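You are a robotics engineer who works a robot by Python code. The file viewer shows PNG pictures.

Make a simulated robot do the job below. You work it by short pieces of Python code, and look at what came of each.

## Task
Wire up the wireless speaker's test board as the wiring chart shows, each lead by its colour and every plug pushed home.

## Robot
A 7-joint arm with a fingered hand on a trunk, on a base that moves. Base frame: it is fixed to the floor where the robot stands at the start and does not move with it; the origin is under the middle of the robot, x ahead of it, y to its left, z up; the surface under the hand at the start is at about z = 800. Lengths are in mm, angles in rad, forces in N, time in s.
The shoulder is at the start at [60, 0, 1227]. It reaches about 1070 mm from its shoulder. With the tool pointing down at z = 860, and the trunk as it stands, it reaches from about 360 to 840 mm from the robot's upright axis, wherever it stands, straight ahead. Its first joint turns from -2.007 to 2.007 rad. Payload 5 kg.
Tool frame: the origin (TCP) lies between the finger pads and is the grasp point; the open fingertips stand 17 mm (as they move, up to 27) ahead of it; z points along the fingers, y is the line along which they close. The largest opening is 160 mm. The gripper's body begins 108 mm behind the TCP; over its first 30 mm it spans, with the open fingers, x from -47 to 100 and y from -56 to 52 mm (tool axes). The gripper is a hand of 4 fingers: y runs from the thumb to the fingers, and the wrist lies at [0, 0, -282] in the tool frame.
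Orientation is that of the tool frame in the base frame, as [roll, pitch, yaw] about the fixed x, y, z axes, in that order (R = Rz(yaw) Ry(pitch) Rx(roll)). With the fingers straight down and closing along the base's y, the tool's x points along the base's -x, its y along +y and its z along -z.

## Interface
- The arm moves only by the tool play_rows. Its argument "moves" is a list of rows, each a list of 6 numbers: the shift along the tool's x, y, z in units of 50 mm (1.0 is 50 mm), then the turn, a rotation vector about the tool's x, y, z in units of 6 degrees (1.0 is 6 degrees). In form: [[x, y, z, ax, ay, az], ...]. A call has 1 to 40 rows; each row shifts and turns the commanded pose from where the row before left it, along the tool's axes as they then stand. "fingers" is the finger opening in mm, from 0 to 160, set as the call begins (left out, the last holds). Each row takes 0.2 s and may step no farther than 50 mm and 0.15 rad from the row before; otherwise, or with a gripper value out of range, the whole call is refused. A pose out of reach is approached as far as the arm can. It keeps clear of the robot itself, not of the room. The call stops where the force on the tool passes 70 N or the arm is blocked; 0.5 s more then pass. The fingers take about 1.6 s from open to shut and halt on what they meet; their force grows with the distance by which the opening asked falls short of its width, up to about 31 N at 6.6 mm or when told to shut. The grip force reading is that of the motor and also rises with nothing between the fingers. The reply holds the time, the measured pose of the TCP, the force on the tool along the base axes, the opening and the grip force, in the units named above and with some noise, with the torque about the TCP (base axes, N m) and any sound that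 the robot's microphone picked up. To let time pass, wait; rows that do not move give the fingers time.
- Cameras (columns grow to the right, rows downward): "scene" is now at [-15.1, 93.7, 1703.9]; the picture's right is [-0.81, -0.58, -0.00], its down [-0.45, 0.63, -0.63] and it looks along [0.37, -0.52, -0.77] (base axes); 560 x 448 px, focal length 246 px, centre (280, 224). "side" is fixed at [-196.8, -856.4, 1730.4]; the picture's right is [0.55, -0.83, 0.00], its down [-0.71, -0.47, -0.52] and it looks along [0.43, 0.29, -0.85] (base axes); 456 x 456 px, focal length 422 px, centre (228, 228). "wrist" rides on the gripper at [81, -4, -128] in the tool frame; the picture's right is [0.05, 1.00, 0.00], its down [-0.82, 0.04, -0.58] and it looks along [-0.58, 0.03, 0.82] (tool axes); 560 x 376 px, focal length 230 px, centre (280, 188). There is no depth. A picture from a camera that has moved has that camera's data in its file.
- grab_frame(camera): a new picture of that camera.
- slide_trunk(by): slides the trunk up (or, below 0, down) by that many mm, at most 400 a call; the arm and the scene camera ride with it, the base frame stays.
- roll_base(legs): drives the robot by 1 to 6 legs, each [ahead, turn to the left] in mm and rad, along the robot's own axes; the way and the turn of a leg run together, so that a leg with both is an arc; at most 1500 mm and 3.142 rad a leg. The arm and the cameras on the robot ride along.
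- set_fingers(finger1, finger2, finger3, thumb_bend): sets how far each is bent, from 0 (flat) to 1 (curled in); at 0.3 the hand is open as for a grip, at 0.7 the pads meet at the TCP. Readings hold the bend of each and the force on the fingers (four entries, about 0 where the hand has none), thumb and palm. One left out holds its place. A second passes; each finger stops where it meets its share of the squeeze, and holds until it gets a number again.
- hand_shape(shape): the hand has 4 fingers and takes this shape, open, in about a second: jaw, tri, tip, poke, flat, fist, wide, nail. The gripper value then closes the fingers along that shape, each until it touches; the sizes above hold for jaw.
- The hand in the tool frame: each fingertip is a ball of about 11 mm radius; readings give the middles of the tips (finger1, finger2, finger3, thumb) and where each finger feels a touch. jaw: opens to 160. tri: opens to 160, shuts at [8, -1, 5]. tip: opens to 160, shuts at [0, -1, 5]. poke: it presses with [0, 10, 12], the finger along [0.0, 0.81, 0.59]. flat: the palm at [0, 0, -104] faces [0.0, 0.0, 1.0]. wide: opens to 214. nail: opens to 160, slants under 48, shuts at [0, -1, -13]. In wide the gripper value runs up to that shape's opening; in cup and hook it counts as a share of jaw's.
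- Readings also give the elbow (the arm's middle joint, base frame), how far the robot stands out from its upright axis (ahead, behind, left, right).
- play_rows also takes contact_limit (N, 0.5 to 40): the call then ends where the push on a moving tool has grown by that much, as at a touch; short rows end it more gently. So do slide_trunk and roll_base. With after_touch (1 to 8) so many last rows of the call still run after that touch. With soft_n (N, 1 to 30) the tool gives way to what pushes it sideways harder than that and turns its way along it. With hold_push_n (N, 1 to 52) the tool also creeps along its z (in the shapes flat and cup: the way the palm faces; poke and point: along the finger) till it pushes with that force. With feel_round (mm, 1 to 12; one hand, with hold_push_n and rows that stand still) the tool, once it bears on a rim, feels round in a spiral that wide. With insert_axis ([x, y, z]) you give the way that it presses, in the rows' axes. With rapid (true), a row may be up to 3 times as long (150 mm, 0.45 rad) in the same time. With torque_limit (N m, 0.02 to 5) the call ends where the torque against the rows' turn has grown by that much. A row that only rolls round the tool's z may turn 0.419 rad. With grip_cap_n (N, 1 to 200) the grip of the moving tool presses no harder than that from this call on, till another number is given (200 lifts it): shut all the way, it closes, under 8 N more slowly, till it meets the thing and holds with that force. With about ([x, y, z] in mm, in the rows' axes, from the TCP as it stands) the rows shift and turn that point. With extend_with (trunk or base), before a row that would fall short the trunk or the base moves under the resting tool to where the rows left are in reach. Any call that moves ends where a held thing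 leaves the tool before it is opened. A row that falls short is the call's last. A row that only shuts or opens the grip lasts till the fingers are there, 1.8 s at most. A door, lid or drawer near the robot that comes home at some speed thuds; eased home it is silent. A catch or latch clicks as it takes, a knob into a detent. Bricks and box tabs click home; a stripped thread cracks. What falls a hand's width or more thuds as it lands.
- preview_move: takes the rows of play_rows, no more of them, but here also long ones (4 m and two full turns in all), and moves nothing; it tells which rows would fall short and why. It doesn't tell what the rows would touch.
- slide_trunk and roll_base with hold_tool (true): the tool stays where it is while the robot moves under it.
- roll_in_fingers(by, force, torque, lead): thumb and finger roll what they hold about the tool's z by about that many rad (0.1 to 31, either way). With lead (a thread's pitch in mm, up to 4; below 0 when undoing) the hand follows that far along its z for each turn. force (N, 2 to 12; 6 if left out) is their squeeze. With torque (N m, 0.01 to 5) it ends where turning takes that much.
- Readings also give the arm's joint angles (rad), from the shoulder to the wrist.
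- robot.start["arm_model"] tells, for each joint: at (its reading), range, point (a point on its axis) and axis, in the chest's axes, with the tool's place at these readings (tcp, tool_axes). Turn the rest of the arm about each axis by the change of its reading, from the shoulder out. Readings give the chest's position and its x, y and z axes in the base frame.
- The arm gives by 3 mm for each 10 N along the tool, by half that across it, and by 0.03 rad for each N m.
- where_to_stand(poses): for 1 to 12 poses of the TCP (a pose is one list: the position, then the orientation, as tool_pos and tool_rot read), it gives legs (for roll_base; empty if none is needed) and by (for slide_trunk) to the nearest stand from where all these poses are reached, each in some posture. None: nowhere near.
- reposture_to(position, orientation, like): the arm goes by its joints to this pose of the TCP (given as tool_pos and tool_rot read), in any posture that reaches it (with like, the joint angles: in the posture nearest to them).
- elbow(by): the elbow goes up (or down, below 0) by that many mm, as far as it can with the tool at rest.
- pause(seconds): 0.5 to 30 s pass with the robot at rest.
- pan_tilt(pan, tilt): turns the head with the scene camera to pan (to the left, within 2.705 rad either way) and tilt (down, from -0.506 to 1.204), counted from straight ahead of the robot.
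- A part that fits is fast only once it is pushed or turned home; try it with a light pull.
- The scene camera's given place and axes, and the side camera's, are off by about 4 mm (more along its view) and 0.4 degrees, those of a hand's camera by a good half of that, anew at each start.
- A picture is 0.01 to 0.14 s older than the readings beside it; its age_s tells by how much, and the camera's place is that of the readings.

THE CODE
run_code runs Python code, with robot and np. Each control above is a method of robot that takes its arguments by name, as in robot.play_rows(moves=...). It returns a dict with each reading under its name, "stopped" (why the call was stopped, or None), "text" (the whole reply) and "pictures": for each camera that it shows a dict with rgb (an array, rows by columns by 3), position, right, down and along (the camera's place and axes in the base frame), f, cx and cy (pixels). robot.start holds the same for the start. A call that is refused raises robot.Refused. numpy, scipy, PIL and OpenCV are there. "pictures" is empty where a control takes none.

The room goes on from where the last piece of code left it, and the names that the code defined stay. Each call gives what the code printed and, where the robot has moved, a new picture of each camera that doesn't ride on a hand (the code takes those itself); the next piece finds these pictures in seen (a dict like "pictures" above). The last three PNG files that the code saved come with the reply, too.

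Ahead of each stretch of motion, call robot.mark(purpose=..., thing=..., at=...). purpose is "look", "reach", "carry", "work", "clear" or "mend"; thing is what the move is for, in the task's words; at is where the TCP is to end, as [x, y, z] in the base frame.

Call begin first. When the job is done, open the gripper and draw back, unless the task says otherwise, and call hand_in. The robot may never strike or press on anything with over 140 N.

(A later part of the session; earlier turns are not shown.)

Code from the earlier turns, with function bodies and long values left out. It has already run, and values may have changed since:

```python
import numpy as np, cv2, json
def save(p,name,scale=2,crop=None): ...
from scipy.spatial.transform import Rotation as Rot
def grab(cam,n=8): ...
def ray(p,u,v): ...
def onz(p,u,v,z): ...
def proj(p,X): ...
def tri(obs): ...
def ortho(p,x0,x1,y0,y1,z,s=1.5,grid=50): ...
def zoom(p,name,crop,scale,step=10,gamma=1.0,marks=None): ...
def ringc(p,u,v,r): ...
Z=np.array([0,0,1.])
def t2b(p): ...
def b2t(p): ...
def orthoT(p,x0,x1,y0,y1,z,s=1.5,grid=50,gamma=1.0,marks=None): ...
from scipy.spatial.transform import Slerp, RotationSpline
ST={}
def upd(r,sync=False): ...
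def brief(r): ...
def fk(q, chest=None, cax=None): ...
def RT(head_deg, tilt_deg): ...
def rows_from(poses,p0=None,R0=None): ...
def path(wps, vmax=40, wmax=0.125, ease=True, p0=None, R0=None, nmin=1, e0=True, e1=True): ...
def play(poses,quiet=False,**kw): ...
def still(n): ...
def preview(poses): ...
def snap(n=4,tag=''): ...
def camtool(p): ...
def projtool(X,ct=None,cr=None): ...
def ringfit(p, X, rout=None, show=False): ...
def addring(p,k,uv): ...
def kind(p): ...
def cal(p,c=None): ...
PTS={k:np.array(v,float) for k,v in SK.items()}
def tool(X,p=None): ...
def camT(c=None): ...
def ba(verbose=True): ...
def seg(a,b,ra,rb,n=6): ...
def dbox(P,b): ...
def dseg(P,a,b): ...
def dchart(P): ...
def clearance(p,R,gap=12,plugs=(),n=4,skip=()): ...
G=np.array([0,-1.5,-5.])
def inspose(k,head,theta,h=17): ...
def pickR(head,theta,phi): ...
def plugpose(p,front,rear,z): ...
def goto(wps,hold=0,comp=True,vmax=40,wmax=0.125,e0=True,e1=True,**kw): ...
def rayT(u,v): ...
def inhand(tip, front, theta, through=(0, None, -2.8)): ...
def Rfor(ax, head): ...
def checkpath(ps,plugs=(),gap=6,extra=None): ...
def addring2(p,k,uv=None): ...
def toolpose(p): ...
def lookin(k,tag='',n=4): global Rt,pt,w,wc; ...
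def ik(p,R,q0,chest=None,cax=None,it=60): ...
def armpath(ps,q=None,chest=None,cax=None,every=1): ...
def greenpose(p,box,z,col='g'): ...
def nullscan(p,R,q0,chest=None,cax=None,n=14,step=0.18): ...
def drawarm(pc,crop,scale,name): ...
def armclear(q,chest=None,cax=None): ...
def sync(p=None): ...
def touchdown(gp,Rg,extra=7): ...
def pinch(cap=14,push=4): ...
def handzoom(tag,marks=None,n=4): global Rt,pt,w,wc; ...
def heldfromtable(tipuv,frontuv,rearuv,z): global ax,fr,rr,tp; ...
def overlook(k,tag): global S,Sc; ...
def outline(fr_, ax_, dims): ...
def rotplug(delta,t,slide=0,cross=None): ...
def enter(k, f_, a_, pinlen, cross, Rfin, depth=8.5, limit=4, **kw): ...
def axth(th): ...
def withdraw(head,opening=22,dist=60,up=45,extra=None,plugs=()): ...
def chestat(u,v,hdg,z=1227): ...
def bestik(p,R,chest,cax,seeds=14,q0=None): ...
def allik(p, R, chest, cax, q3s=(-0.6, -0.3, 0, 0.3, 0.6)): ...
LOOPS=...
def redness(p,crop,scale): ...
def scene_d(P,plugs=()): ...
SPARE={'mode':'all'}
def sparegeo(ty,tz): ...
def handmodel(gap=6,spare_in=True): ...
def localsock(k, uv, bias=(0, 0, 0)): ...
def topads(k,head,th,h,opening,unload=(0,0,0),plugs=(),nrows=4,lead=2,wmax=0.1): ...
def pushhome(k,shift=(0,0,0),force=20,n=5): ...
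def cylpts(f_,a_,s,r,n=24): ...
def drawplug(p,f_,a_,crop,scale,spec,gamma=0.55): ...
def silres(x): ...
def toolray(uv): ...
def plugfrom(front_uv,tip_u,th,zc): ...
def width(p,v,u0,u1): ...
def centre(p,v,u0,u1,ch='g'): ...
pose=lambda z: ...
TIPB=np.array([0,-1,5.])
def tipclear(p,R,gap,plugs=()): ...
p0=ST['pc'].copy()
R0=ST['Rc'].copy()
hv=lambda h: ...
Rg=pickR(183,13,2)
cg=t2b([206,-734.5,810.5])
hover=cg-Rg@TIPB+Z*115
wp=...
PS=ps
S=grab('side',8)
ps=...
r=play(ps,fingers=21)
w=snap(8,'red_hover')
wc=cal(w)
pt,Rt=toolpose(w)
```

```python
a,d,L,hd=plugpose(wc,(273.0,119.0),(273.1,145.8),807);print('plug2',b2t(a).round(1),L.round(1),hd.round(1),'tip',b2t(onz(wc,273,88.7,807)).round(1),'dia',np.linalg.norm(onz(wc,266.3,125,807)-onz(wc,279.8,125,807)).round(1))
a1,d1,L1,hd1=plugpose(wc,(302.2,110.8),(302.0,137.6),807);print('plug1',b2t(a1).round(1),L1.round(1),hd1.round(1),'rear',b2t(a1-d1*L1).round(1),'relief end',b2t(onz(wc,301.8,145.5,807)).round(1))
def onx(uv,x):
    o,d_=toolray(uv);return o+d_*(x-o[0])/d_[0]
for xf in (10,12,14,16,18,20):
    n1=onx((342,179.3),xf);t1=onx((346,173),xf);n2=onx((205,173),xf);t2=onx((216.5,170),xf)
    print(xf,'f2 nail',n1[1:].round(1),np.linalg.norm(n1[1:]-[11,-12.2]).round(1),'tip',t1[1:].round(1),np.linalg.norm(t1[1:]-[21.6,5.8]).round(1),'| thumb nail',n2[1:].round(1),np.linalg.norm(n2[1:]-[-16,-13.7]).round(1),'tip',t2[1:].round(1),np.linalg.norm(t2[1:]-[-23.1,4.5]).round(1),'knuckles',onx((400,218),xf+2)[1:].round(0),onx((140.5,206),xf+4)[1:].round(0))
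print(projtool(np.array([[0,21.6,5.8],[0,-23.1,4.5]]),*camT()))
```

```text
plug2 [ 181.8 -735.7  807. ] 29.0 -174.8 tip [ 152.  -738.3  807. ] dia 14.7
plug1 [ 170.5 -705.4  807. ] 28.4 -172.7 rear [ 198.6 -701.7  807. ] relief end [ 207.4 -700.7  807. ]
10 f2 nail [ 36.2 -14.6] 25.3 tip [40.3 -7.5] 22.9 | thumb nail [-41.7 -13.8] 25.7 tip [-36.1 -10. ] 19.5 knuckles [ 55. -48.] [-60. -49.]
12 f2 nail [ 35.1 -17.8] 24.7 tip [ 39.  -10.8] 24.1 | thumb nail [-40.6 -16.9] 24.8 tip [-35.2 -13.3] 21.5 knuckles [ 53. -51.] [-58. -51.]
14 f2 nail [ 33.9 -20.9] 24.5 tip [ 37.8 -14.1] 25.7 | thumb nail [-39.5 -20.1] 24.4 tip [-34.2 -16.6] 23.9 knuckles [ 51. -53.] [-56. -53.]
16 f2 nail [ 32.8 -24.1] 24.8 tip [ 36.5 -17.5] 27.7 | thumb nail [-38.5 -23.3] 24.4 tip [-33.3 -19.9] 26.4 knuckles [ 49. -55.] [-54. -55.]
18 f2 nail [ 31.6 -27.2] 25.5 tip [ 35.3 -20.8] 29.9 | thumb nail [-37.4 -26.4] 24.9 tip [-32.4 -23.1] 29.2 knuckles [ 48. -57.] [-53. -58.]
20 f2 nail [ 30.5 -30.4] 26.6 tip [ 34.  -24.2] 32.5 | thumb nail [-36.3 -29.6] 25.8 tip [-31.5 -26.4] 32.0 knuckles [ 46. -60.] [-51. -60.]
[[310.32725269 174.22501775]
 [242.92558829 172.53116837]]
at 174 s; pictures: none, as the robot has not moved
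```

```python
SHAPE={'s':'tip'}
_hm_nail=handmodel if '_hm_nail' not in globals() else _hm_nail
def handmodel(gap=6,spare_in=True):
    parts=_hm_nail(gap,spare_in)
    if SHAPE['s']=='tip':
        g=gap/2;th=np.array([0,-1.2-g-11,4.5]);f2=np.array([0,-0.6+g+11,5.8]);ht=th+[0,-11.5,-21.5];hf=f2+[0,17.3,-17.2]
        kt=np.array([0,-45-g,-54]);kf=np.array([0,44+g*0.8,-51])
        parts['tips']=np.r_[seg(th,ht,11,11,4),seg(f2,hf,11,11,4)]
        parts['hubs']=np.r_[seg(ht-[7,0,0],ht+[7,0,0],12.5,12.5,3),seg(hf-[5,0,0],hf+[5,0,0],11,11,3)]
        parts['thumb']=np.r_[seg(ht,kt,12,14),seg(kt-[7,0,0],kt+[7,0,0],15,15,3),seg(kt,(0,-38,-125),15,19)]
        parts['f2']=np.r_[seg(hf,kf,11,13),seg(kf,(0,38,-115),13,15)]
    return parts
TIPB=np.array([0,-0.9,5.2])
Rg=pickR(185,13,2);gp=a-d*22.5;gp[2]=810.8;tgt=gp-Rg@TIPB
for q3 in (-0.9,-1.1,-1.3,-1.5):
    q=np.array(ST['r']['joint angles']);q[2]=q3
    for it in range(60):
        t,Rc,pts,axs=fk(q);e=np.r_[(tgt-t)/300,Rot.from_matrix(Rg@Rc.T).as_rotvec()]
        if np.linalg.norm(e)<1e-4: break
        J=np.r_[np.cross(axs,t-pts).T/300,axs.T];J[:,2]=0
        dq=J.T@np.linalg.solve(J@J.T+1e-4*np.eye(6),e);dq*=min(1,0.3/np.abs(dq).max());q=q+dq
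    print(q.round(2),armclear(q))
SPARE['mode']='all';print(clearance(tgt,Rg,21,['bat'],6))
sync(w);ps=path([(tgt-d*17+Z*28,Rg)],vmax=25);SPARE['mode']='out';checkpath(ps,['bat'],21);armpath(ps)
```

```text
[-0.8   1.33 -0.9   1.41  0.58  1.11  2.6 ] ([(58, 'chart'), (121, 'wallL')], array([ 336., -406., 1295.]), array([ 269., -737., 1090.]))
[-0.88  1.46 -1.1   1.41  0.77  1.27  2.45] ([(41, 'chart'), (98, 'wallL')], array([ 359., -387., 1251.]), array([ 269., -737., 1090.]))
[-0.95  1.62 -1.3   1.41  0.92  1.46  2.32] ([(18, 'chart'), (85, 'wallL')], array([ 372., -370., 1197.]), array([ 269., -737., 1090.]))
[-0.98  1.79 -1.5   1.41  1.04  1.68  2.21] ([(-8, 'chart'), (87, 'wallL')], array([ 370., -358., 1139.]), array([ 269., -737., 1090.]))
[(-0.0, 'tips', 'table'), (3.0, 'spare', 'table'), (16.0, 'hubs', 'table'), (17.0, 'f2', 'table'), (19.0, 'thumb', 'table'), (41.0, 'spare', 'chart')]
clear: [(56.0, 'spare', 'chart'), (56.0, 'spare', 'chart'), (56.0, 'spare', 'chart'), (48.0, 'tips', 'table'), (35.0, 'tips', 'table'), (28.0, 'tips', 'table')]
arm: [(120, 'chart', np.float64(0.0)), (115, 'chart', np.float64(0.0)), (109, 'chart', np.float64(0.0)), (94, 'chart', np.float64(0.0)), (84, 'chart', np.float64(0.0)), (78, 'chart', np.float64(0.0))] 
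 q end [-0.81  1.27 -0.89  1.41  0.5   1.13  2.65] elbow [ 336. -398. 1318.] wrist [ 286. -735. 1118.]
at 174 s; pictures: none, as the robot has not moved
```

```python
ps=path([(tgt-d*15+Z*20,Rg)],vmax=25)
r=play(ps+[ps[-1]])
handzoom('red_pre',n=8)
print('ball',b2t(pt+Rt@TIPB).round(1))
```

```text
t 175.1 stop: None | tcp(T) [ 221.8 -730.   837.6] F(T) [ 0.5  1.  -0.2] M(T) [ 0.01 -0.02 -0.01] gap 22.1 gf 0.0 ff [0.0, 0.0, 0.0, 0.1, 0.1, 0.0]
   cmd-meas [-1.6 -1.5 -1.7] [-0.61  0.1  -0.23] q [-0.806, 1.276, -0.88, 1.405, 0.504, 1.133, 2.639] elbow(T) [ 332. -402. 1317.] chest [86.4, -45.1, 1226.2]
   tips [[30.5, 125.0, -15.3], [0.5, 21.6, 6.4], [-30.1, 123.6, -12.7], [-0.1, -23.1, 4.5]]
   >> joints allow a turn about the tool's z of: [0.698, -6.283]
ball [ 220.5 -732.1  832.9]
at 175 s; pictures: scene, side, a.png
```

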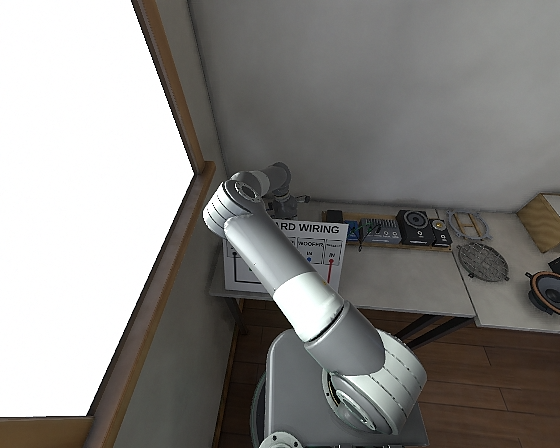

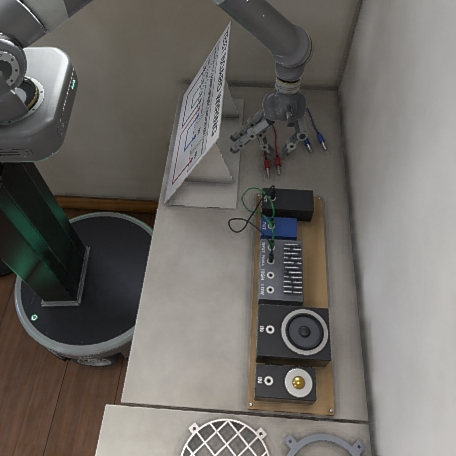

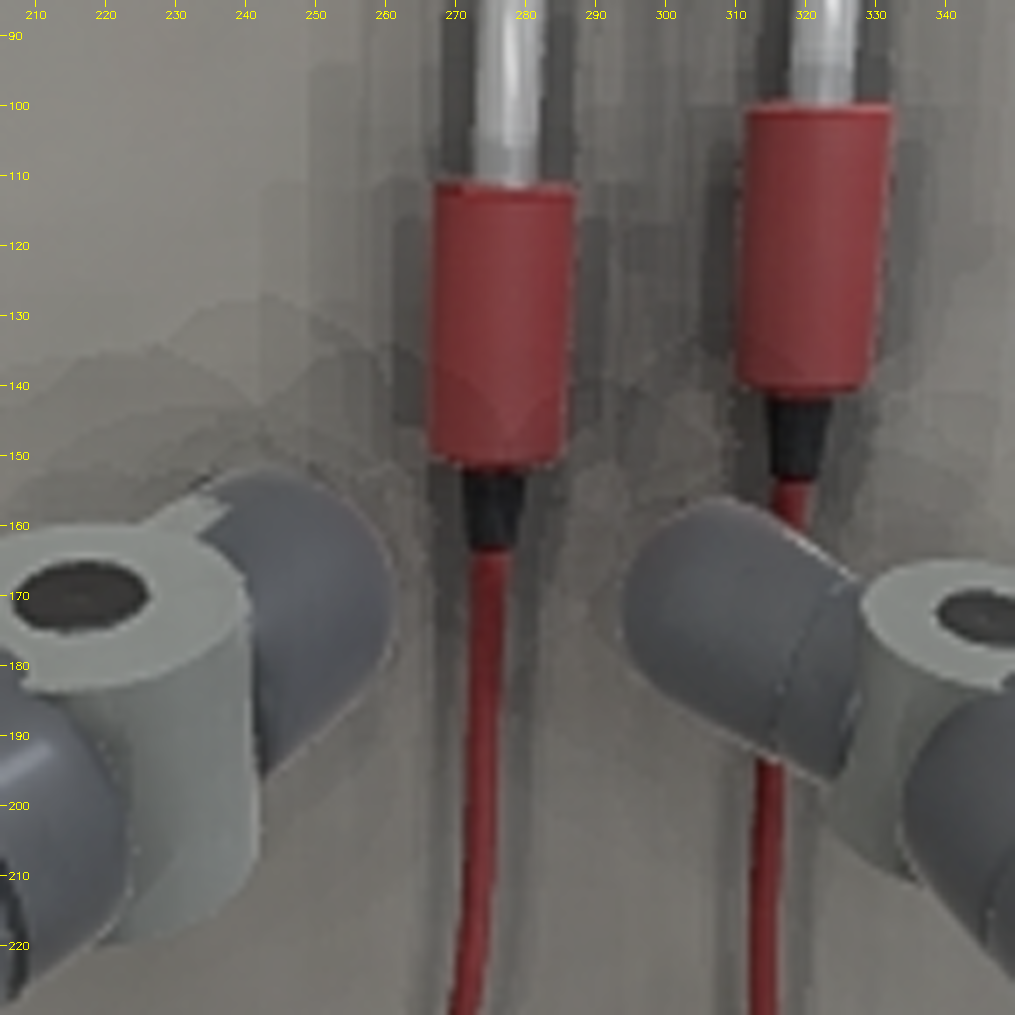

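```python
a,d,L,hd=plugpose(wc,(277.1,111.3),(275.7,151.3),806.9);print(b2t(a).round(1),L.round(1),hd.round(1))
gp=a-d*22.0;gp[2]=810.8;Rg=pickR(hd,13,2);tgt=gp-Rg@TIPB;sync(w)
ps=[(tgt-d*b+Z*z,Rg) for b,z in ((15,15),(13.5,9),(11,4.5),(7,2.5),(3,2),(0.5,1.5),(0,0.3),(0,-1),(0,-2.2))]
r=play(ps,contact_limit=3)
handzoom('red_down',n=8)
print('ball',b2t(pt+Rt@TIPB).round(1),'target',b2t(gp).round(1))
```

```text
[ 183.4 -735.6  806.9] 28.7 -174.4
t 176.7 stop: stopped in row 5: the force on the tool changed by as much as was asked; the commanded pose now lies on the row's line, as far along as the tool got | tcp(T) [ 215.7 -731.1  820.3] F(T) [-1.   0.8  3.1] M(T) [-0.02 -0.04  0.  ] gap 21.3 gf 0.1 ff [0.0, 0.0, 0.0, 0.1, 3.3, 0.0]
   cmd-meas [0. 0. 0.] [ 0.27 -0.33 -0.14] q [-0.803, 1.302, -0.869, 1.408, 0.534, 1.086, 2.644] elbow(T) [ 335. -400. 1306.] chest [86.2, -44.8, 1226.2]
   tips [[30.5, 125.0, -15.3], [0.5, 21.6, 6.4], [-30.1, 123.6, -12.7], [0.8, -22.1, 3.6]]
   >> touch: [-, -, -, [-8.1, -24.5, 18.5]]
   >> joints allow a turn about the tool's z of: [0.698, -6.283]
   >> stopped in row 5: the force on the tool changed by as much as was asked; the commanded pose now lies on the row's line, as far along as the tool got
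ball [ 216.1 -732.2  815. ] target [ 205.3 -733.4  810.8]
at 177 s; pictures: scene, side, a.png
```

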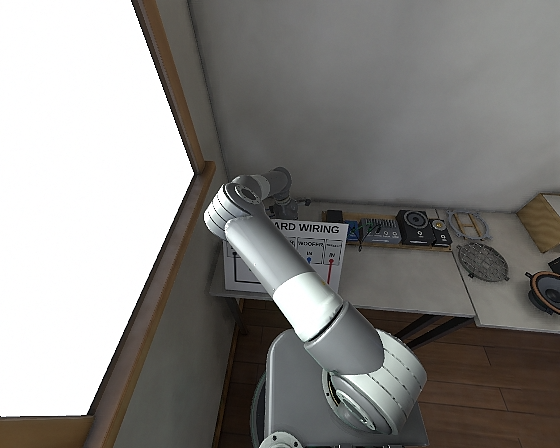

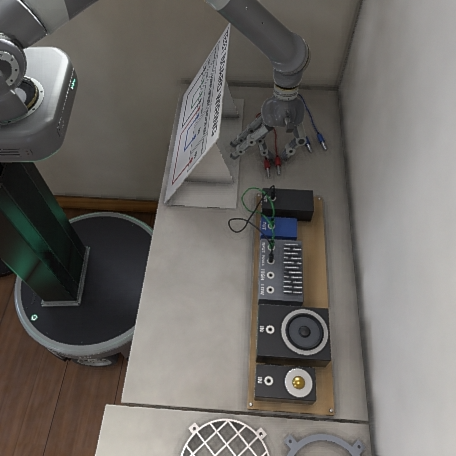

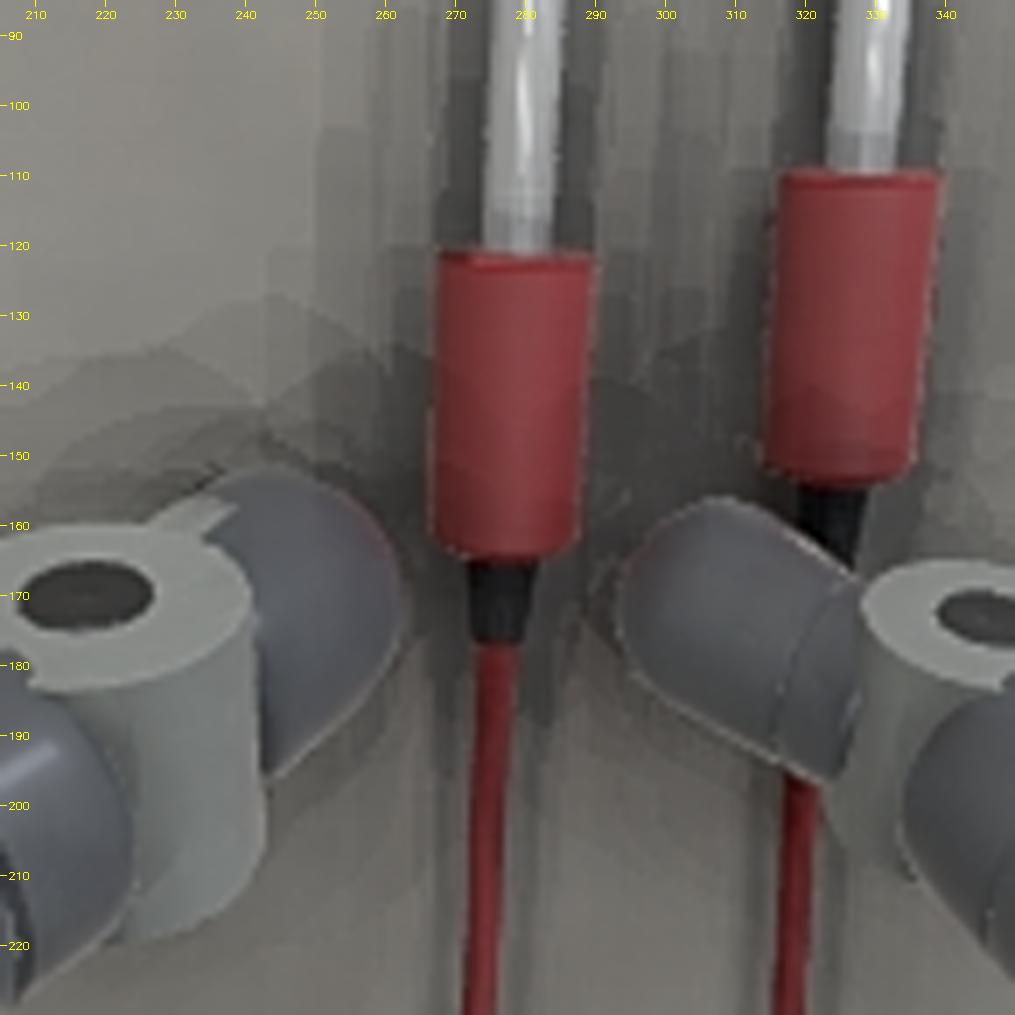

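```python
sync(w);p0=ST['pc'].copy();R0=ST['Rc'].copy()
robot.mark(purpose='mend',thing='room beside the red plug',at=[float(v) for v in p0+d*9+Z*22])
ps=[(p0+d*5+Z*1.2,R0),(p0+d*9+Z*1.2,R0),(p0+d*10+Z*1.2,R0),(p0+d*10+Z*8,R0),(p0+d*10+Z*20,R0)]
r=play(ps,fingers=64)
w=snap(6,'red_spread');wc=cal(w);pt,Rt=toolpose(w);save(w,'w.png',2)
```

```text
t 178.2 stop: None | tcp(T) [ 206.  -731.   837.4] F(T) [-0.3 -0.2  0.5] M(T) [0.05 0.02 0.02] gap 64.7 gf 0.1 ff [0.0, 0.1, 0.0, 0.0, 0.1, 0.0]
   cmd-meas [ 1.3 -1.3  2.7] [-0.18 -0.03 -0.05] q [-0.799, 1.267, -0.881, 1.433, 0.517, 1.098, 2.618] elbow(T) [ 332. -401. 1317.] chest [86.6, -45.2, 1226.2]
   tips [[30.5, 125.0, -15.3], [-0.3, 41.3, 6.9], [-30.1, 123.6, -12.7], [0.1, -44.6, 4.2]]
   >> joints allow a turn about the tool's z of: [0.873, -6.283]
at 178 s; pictures: scene, side, w.png
```

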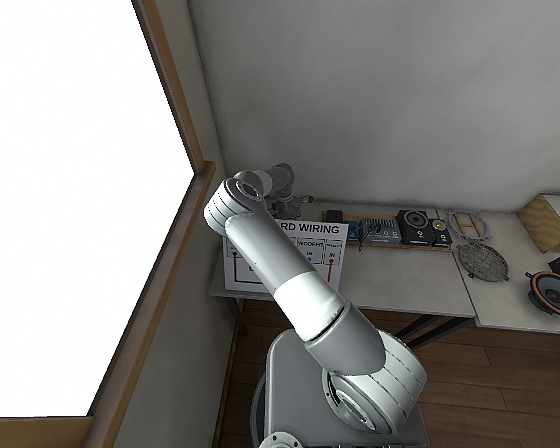

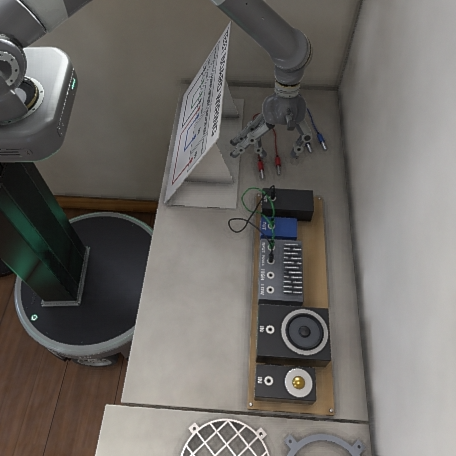

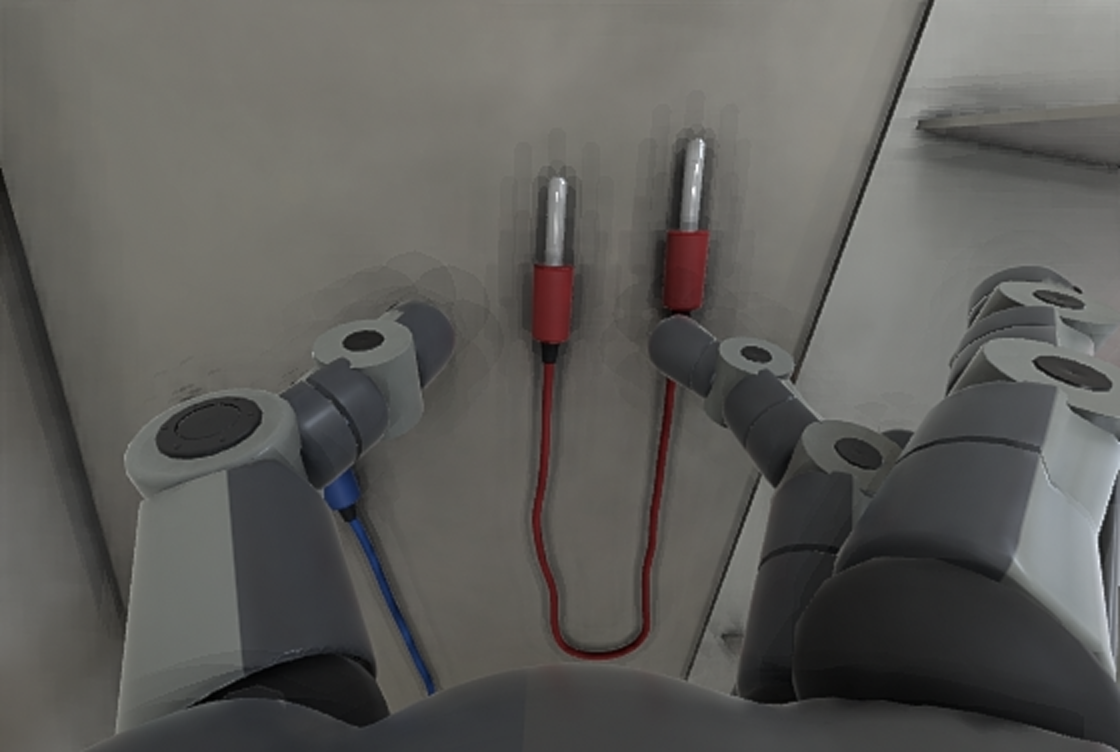

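```python
a,d,L,hd=plugpose(wc,(277.2,132.5),(275.6,171.0),806.9);print(b2t(a).round(1),L.round(1),hd.round(1))
a1,d1,L1,hd1=plugpose(wc,(344.2,115.5),(341.3,154.5),806.9);print('plug1',b2t(a1).round(1),L1.round(1),hd1.round(1),'rear',b2t(a1-d1*L1).round(1))
gp=a-d*22;Rg=pickR(hd,13,3.5);tgt=gp-Rg@G;print('plug1 rear in tool',((a1-d1*L1-tgt)@Rg).round(1))
robot.mark(purpose='reach',thing='red plug',at=[float(v) for v in tgt])
r=upd(robot.hand_shape(shape='nail'));SHAPE['s']='nail'
sync();p0=ST['pc'].copy();R0=ST['Rc'].copy()
Rs=Slerp([0,1],Rot.from_matrix([R0,Rg]))
ps=[(p0+(tgt+Z*31-p0)*f,Rs(f).as_matrix()) for f in (0.1,0.25,0.45,0.7,1.0)]+[(tgt+Z*z,Rg) for z in (27,21,16,14)]
print(b2t(p0),b2t(tgt))
r=play(ps,fingers=21)
handzoom('red_pre2',n=8);print('grip point',b2t(pt+Rt@G).round(1))
```

```text
[ 184.2 -735.9  806.9] 29.3 -174.2
plug1 [ 165.7 -690.   806.9] 28.5 -169.9 rear [ 193.8 -685.   806.9]
plug1 rear in tool [ 6.5 48.1 -0.4]
[ 207.95466801 -733.08018017  836.75027125] [ 204.82427134 -732.01653632  802.12880947]
t 181.4 stop: None | tcp(T) [ 203.  -730.5  818.4] F(T) [-0.  -0.1 -0.4] M(T) [ 0.   -0.04 -0.01] gap 37.7 gf 0.1 ff [0.0, 0.0, 0.1, 0.0, 0.1, 0.0]
   cmd-meas [ 1.9 -1.5 -2.3] [ 0.32  0.18 -0.06] q [-0.773, 1.302, -0.862, 1.401, 0.522, 1.105, 2.615] elbow(T) [ 326. -410. 1303.] chest [86.4, -45.0, 1226.2]
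   tips [[30.5, 125.0, -15.3], [0.3, 22.0, -11.8], [-30.6, 121.8, -12.1], [0.5, -32.2, -14.1]]
   >> joints allow a turn about the tool's z of: [0.698, -6.283]
grip point [ 204.1 -732.   822.6]
at 181 s; pictures: scene, side, a.png
```

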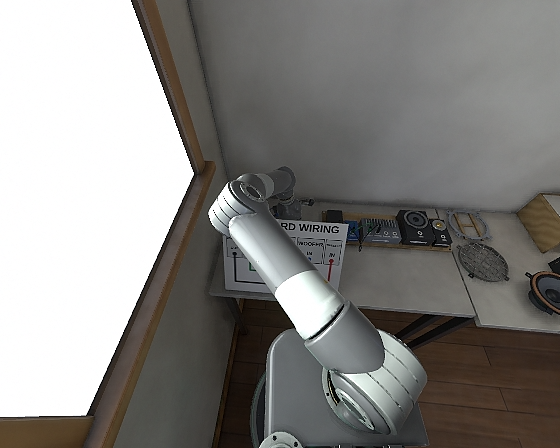

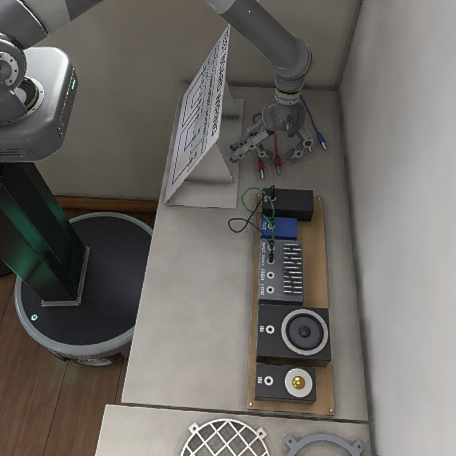

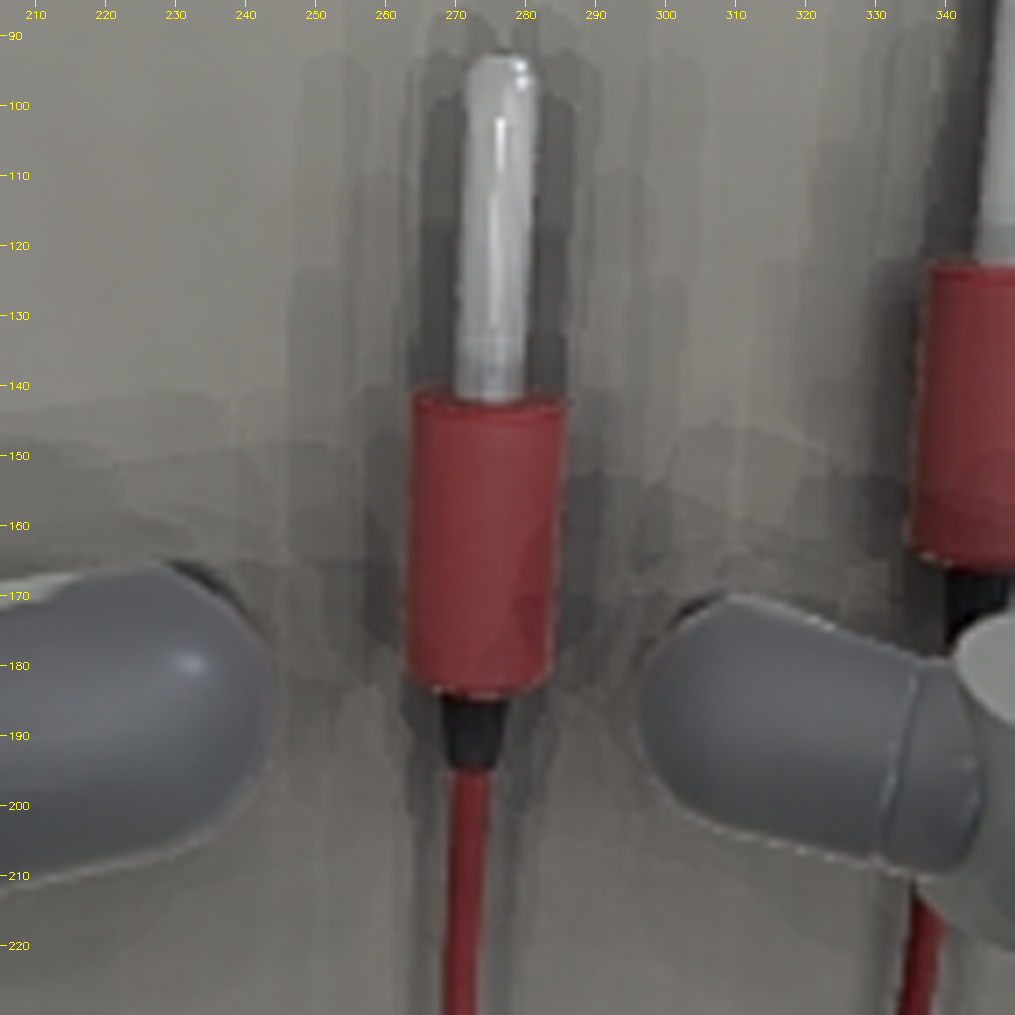

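```python
a,d,L,hd=plugpose(wc,(275.0,140.8),(273.0,181.6),806.9);print(b2t(a).round(1),L.round(1),hd.round(1),'pin',np.linalg.norm(onz(wc,276.8,92.5,806.9)-a).round(1))
gp=a-d*22;Rg=pickR(hd,13,3.5);sync(w)
r=touchdown(gp,Rg)
handzoom('red_down2',n=8);print('plug axis in tool',((np.array([a,gp,a-d*L])-pt)@Rt).round(1).tolist())
```

```text
[ 181.7 -734.7  806.9] 28.5 -174.8 pin 29.1
t 183.5 stop: stopped in row 7: the force on the tool changed by as much as was asked; the commanded pose now lies on the row's line, as far along as the tool got | tcp(T) [ 201.6 -730.9  800.5] F(T) [0.5 0.2 1. ] M(T) [0.01 0.03 0.03] gap 19.6 gf 0.0 ff [0.0, 0.0, 0.1, 0.1, 1.2, 0.1]
   cmd-meas [0. 0. 0.] [-0.23  0.12 -0.19] q [-0.757, 1.337, -0.852, 1.37, 0.531, 1.105, 2.627] elbow(T) [ 323. -416. 1291.] chest [86.4, -45.0, 1226.2]
   tips [[30.2, 122.1, -12.6], [-0.2, 21.3, -12.5], [-30.2, 123.8, -15.1], [-0.1, -23.4, -14.3]]
   >> touch: [-, -, -, [-8.5, -17.9, -2.4]]
   >> joints allow a turn about the tool's z of: [0.698, -6.283]
   >> stopped in row 7: the force on the tool changed by as much as was asked; the commanded pose now lies on the row's line, as far along as the tool got
grip point [ 202.9 -732.6  805.3]
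plug axis in tool [[21.8, -1.3, -0.9], [0.4, -1.3, -5.9], [-5.9, -1.3, -7.4]]
at 183 s; pictures: scene, side, a.png
```

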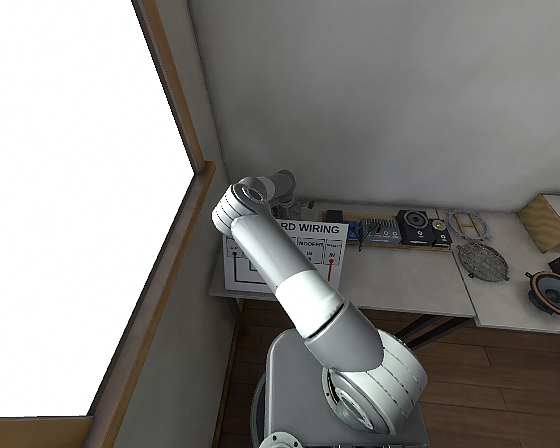

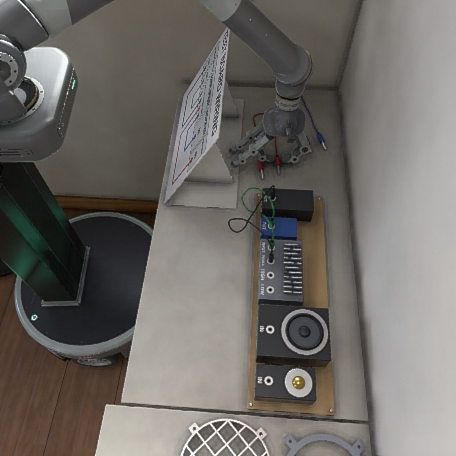

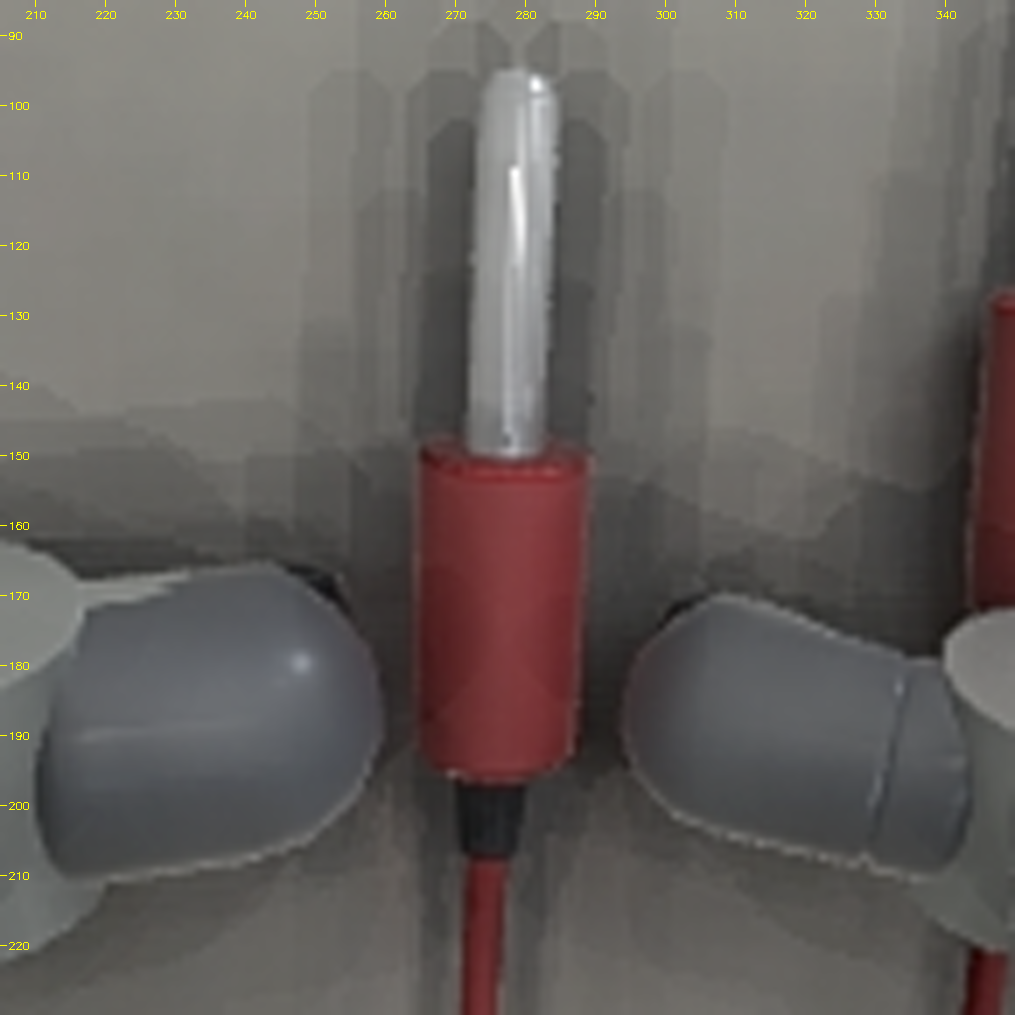

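```python
r=pinch(11,5)
handzoom('red_pinch',n=8);print('plug axis in tool',((np.array([a,gp,a-d*L])-pt)@Rt).round(1).tolist())
```

```text
t 185.6 stop: None | tcp(T) [ 202.7 -730.8  799.5] F(T) [0.7 1.4 5.7] M(T) [ 0.48 -0.11  0.03] gap 8.9 gf 11.3 ff [0.0, 7.2, 4.0, 0.0, 8.3, 0.1]
   cmd-meas [0. 0. 0.] [-0.74  0.18 -0.19] q [-0.75, 1.34, -0.848, 1.358, 0.522, 1.122, 2.621] elbow(T) [ 324. -416. 1287.] chest [86.1, -44.7, 1226.2]
   tips [[30.1, 99.5, 2.5], [0.3, 12.7, -13.0], [-30.5, 118.0, -9.2], [0.3, -16.8, -15.1]]
   >> mean force: [-1.15, 1.05, 6.06]
   >> touch: [-, [-0.1, 5.5, -9.1], [-31.8, 116.8, -1.0], [0.9, -6.8, -10.4]]
   >> joints allow a turn about the tool's z of: [0.698, -6.283]
plug axis in tool [[22.8, -3.1, -2.7], [1.3, -3.1, -7.5], [-5.0, -3.1, -8.9]]
at 186 s; pictures: scene, side, a.png
```

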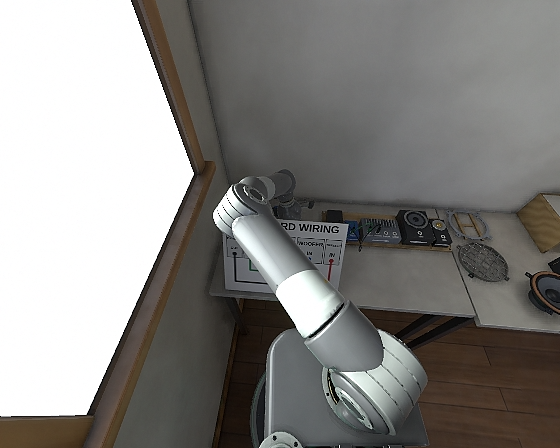

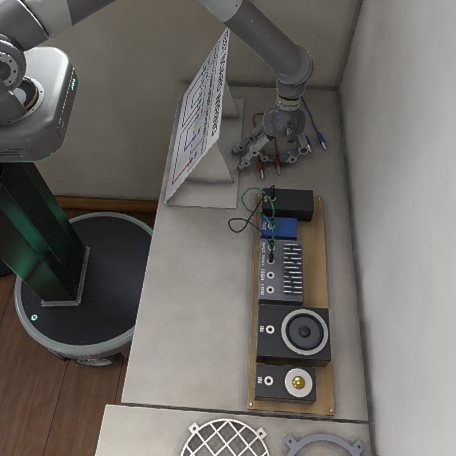

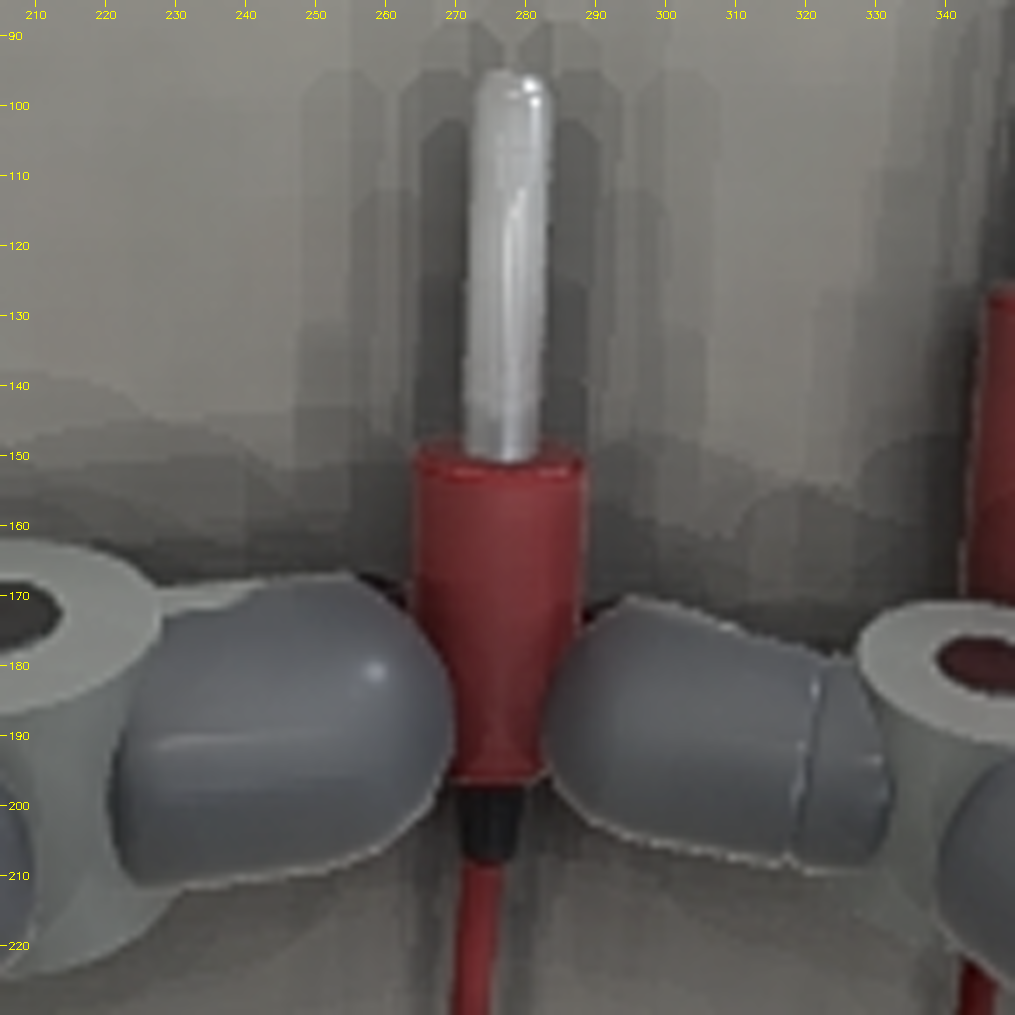

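```python
fr=np.array([21.9,-1.7,-1.1]);ax=np.array([np.cos(np.radians(13)),0.0,np.sin(np.radians(13))]);PIN=29.3;BODY=28.6
tp=fr+ax*PIN;rr=fr-ax*BODY
p0=ST['pc'].copy();R0=ST['Rc'].copy()
ps=[(p0+Z*4,R0),(p0+Z*11,R0),(p0+Z*22,R0)]
ps+=path([(t2b([210,-742,900]),pickR(183,10,2))],p0=ps[-1][0],R0=R0,e0=False,vmax=28)
robot.mark(purpose='carry',thing='red plug to HIGH',at=[float(v) for v in t2b(PTS['high']+[0,0,60])])
r=play(ps,grip_cap_n=16)
handzoom('red_lift',n=8,marks=projtool(np.array([tp,fr,rr]),*camT()));save(w,'w.png',2)
```

```text
t 187.5 stop: None | tcp(T) [ 209.1 -740.7  898.7] F(T) [0.7 0.6 0.3] M(T) [-0.01 -0.02 -0.02] gap 6.4 gf 16.6 ff [0.1, 12.1, 0.1, 0.1, 12.5, 0.1]
   cmd-meas [ 0.9 -1.3  1.3] [-0.11 -0.21 -0.11] q [-0.778, 1.173, -0.913, 1.422, 0.456, 1.218, 2.594] elbow(T) [ 320. -400. 1350.] chest [86.5, -45.1, 1226.2]
   tips [[30.1, 95.0, 3.7], [0.5, 12.7, -12.2], [-29.8, 93.9, 4.3], [-0.1, -16.1, -13.2]]
   >> touch: [-, [2.2, 6.2, -6.7], -, [2.0, -6.2, -8.6]]
   >> joints allow a turn about the tool's z of: [0.873, -6.283]
at 187 s; pictures: scene, side, a.png, w.png
```

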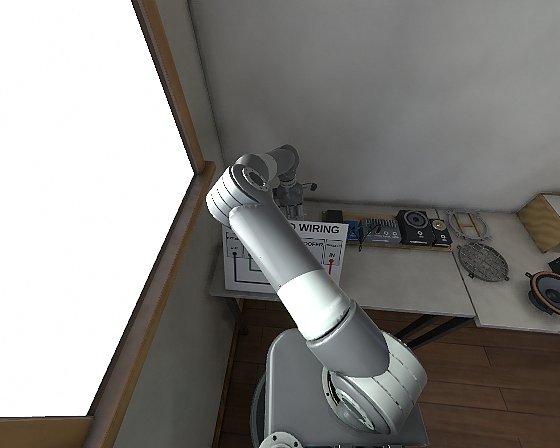

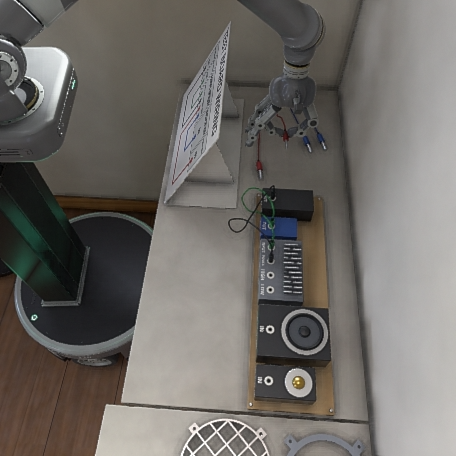

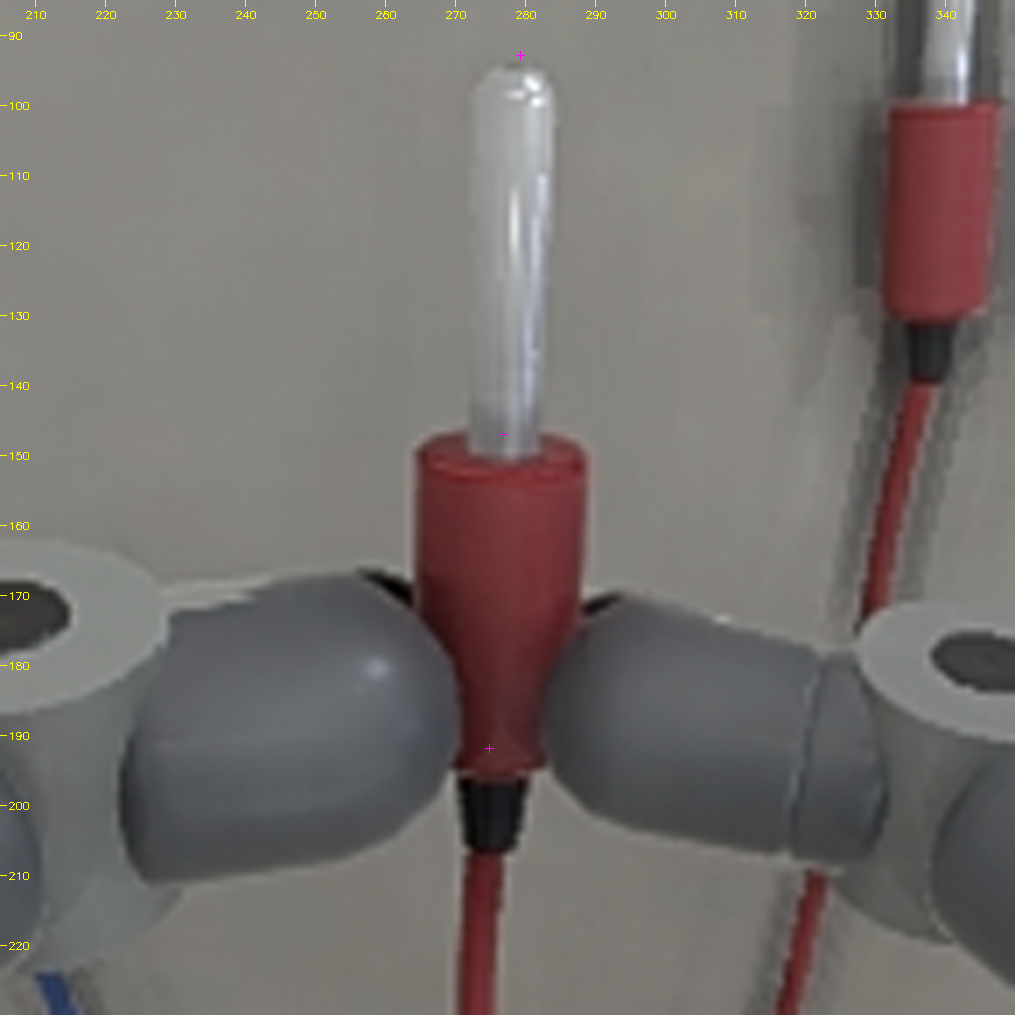

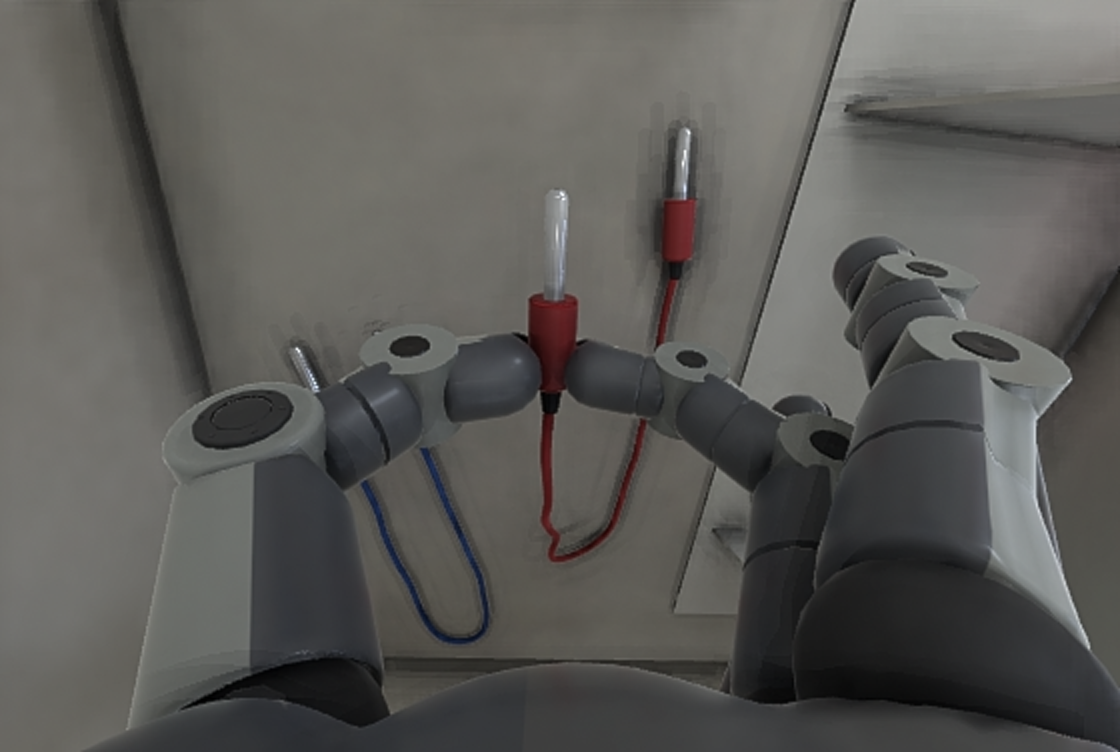

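```python
ps=path([(t2b([205,-755,1080]),RT(180,0)),(t2b([190,-770,1230]),RT(170,-12)),(t2b([160,-775,1350]),RT(160,-28))],wmax=0.1,vmax=36)
SPARE['mode']='full';checkpath(ps,['bat'],7);armpath(ps,every=3);preview(ps)
```

```text
clear: [(74.0, 'spare', 'chart'), (80.0, 'spare', 'chart'), (87.0, 'spare', 'chart'), (75.0, 'spare', 'chart'), (65.0, 'spare', 'chart'), (63.0, 'spare', 'chart'), (74.0, 'spare', 'chart'), (80.0, 'thumb', 'wallB'), (77.0, 'thumb', 'wallB'), (74.0, 'thumb', 'wallB'), (74.0, 'thumb', 'wallB'), (74.0, 'thumb', 'wallB'), (76.0, 'thumb', 'wallB'), (77.0, 'thumb', 'wallB'), (78.0, 'thumb', 'wallB')]
arm: [(113, 'wallB', np.float64(0.0)), (110, 'wallB', np.float64(0.0)), (105, 'wallB', np.float64(0.0)), (101, 'wallB', np.float64(0.0)), (121, 'wallB', np.float64(0.0))] 
 q end [-0.45  0.58 -1.01  1.15  0.32  1.99  2.52] elbow [ 150. -357. 1537.] wrist [  36. -730. 1599.]
every row is in reach
fingertips at the last pose, as now bent (base frame): [[479.0, -510.0, 1332.0], [511.0, -588.0, 1360.0], [532.0, -502.0, 1359.0], [515.0, -616.0, 1361.0]]
at 187 s; pictures: scene, side
```

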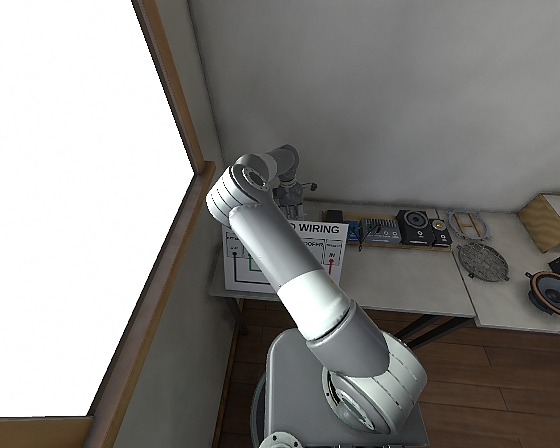

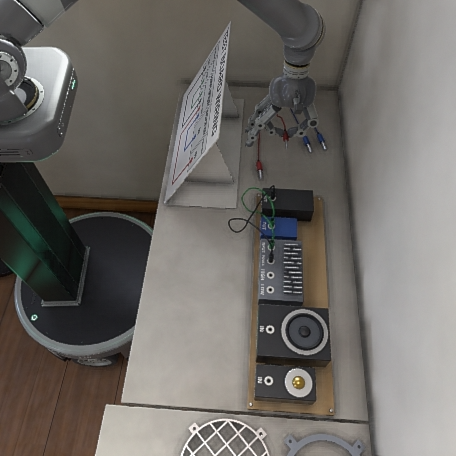

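```python
r=play(ps)
handzoom('red_high',n=4,marks=projtool(np.array([tp,fr,rr]),*camT()));save(w,'w.png',2)
S=grab('side',4);Sc=cal(S);save(S,'s.png',2)
```

```text
t 190.9 stop: None | tcp(T) [ 159.  -775.  1349.8] F(T) [-0.6 -0.6 -0.4] M(T) [0.02 0.01 0.04] gap 6.4 gf 16.2 ff [0.0, 11.9, 0.1, 0.0, 12.0, 0.0]
   cmd-meas [ 1.  -0.   0.2] [-0.51  0.02 -0.19] q [-0.433, 0.592, -0.99, 1.134, 0.307, 2.009, 2.52] elbow(T) [ 151. -358. 1535.] chest [86.6, -45.1, 1226.2]
   tips [[30.1, 95.0, 3.7], [0.5, 12.7, -12.2], [-29.8, 93.9, 4.3], [-0.1, -16.1, -13.2]]
   >> touch: [-, [2.1, 6.1, -6.8], -, [2.2, -6.6, -7.9]]
   >> joints allow a turn about the tool's z of: [1.222, -5.934]
at 192 s; pictures: scene, side, a.png, w.png, s.png
```

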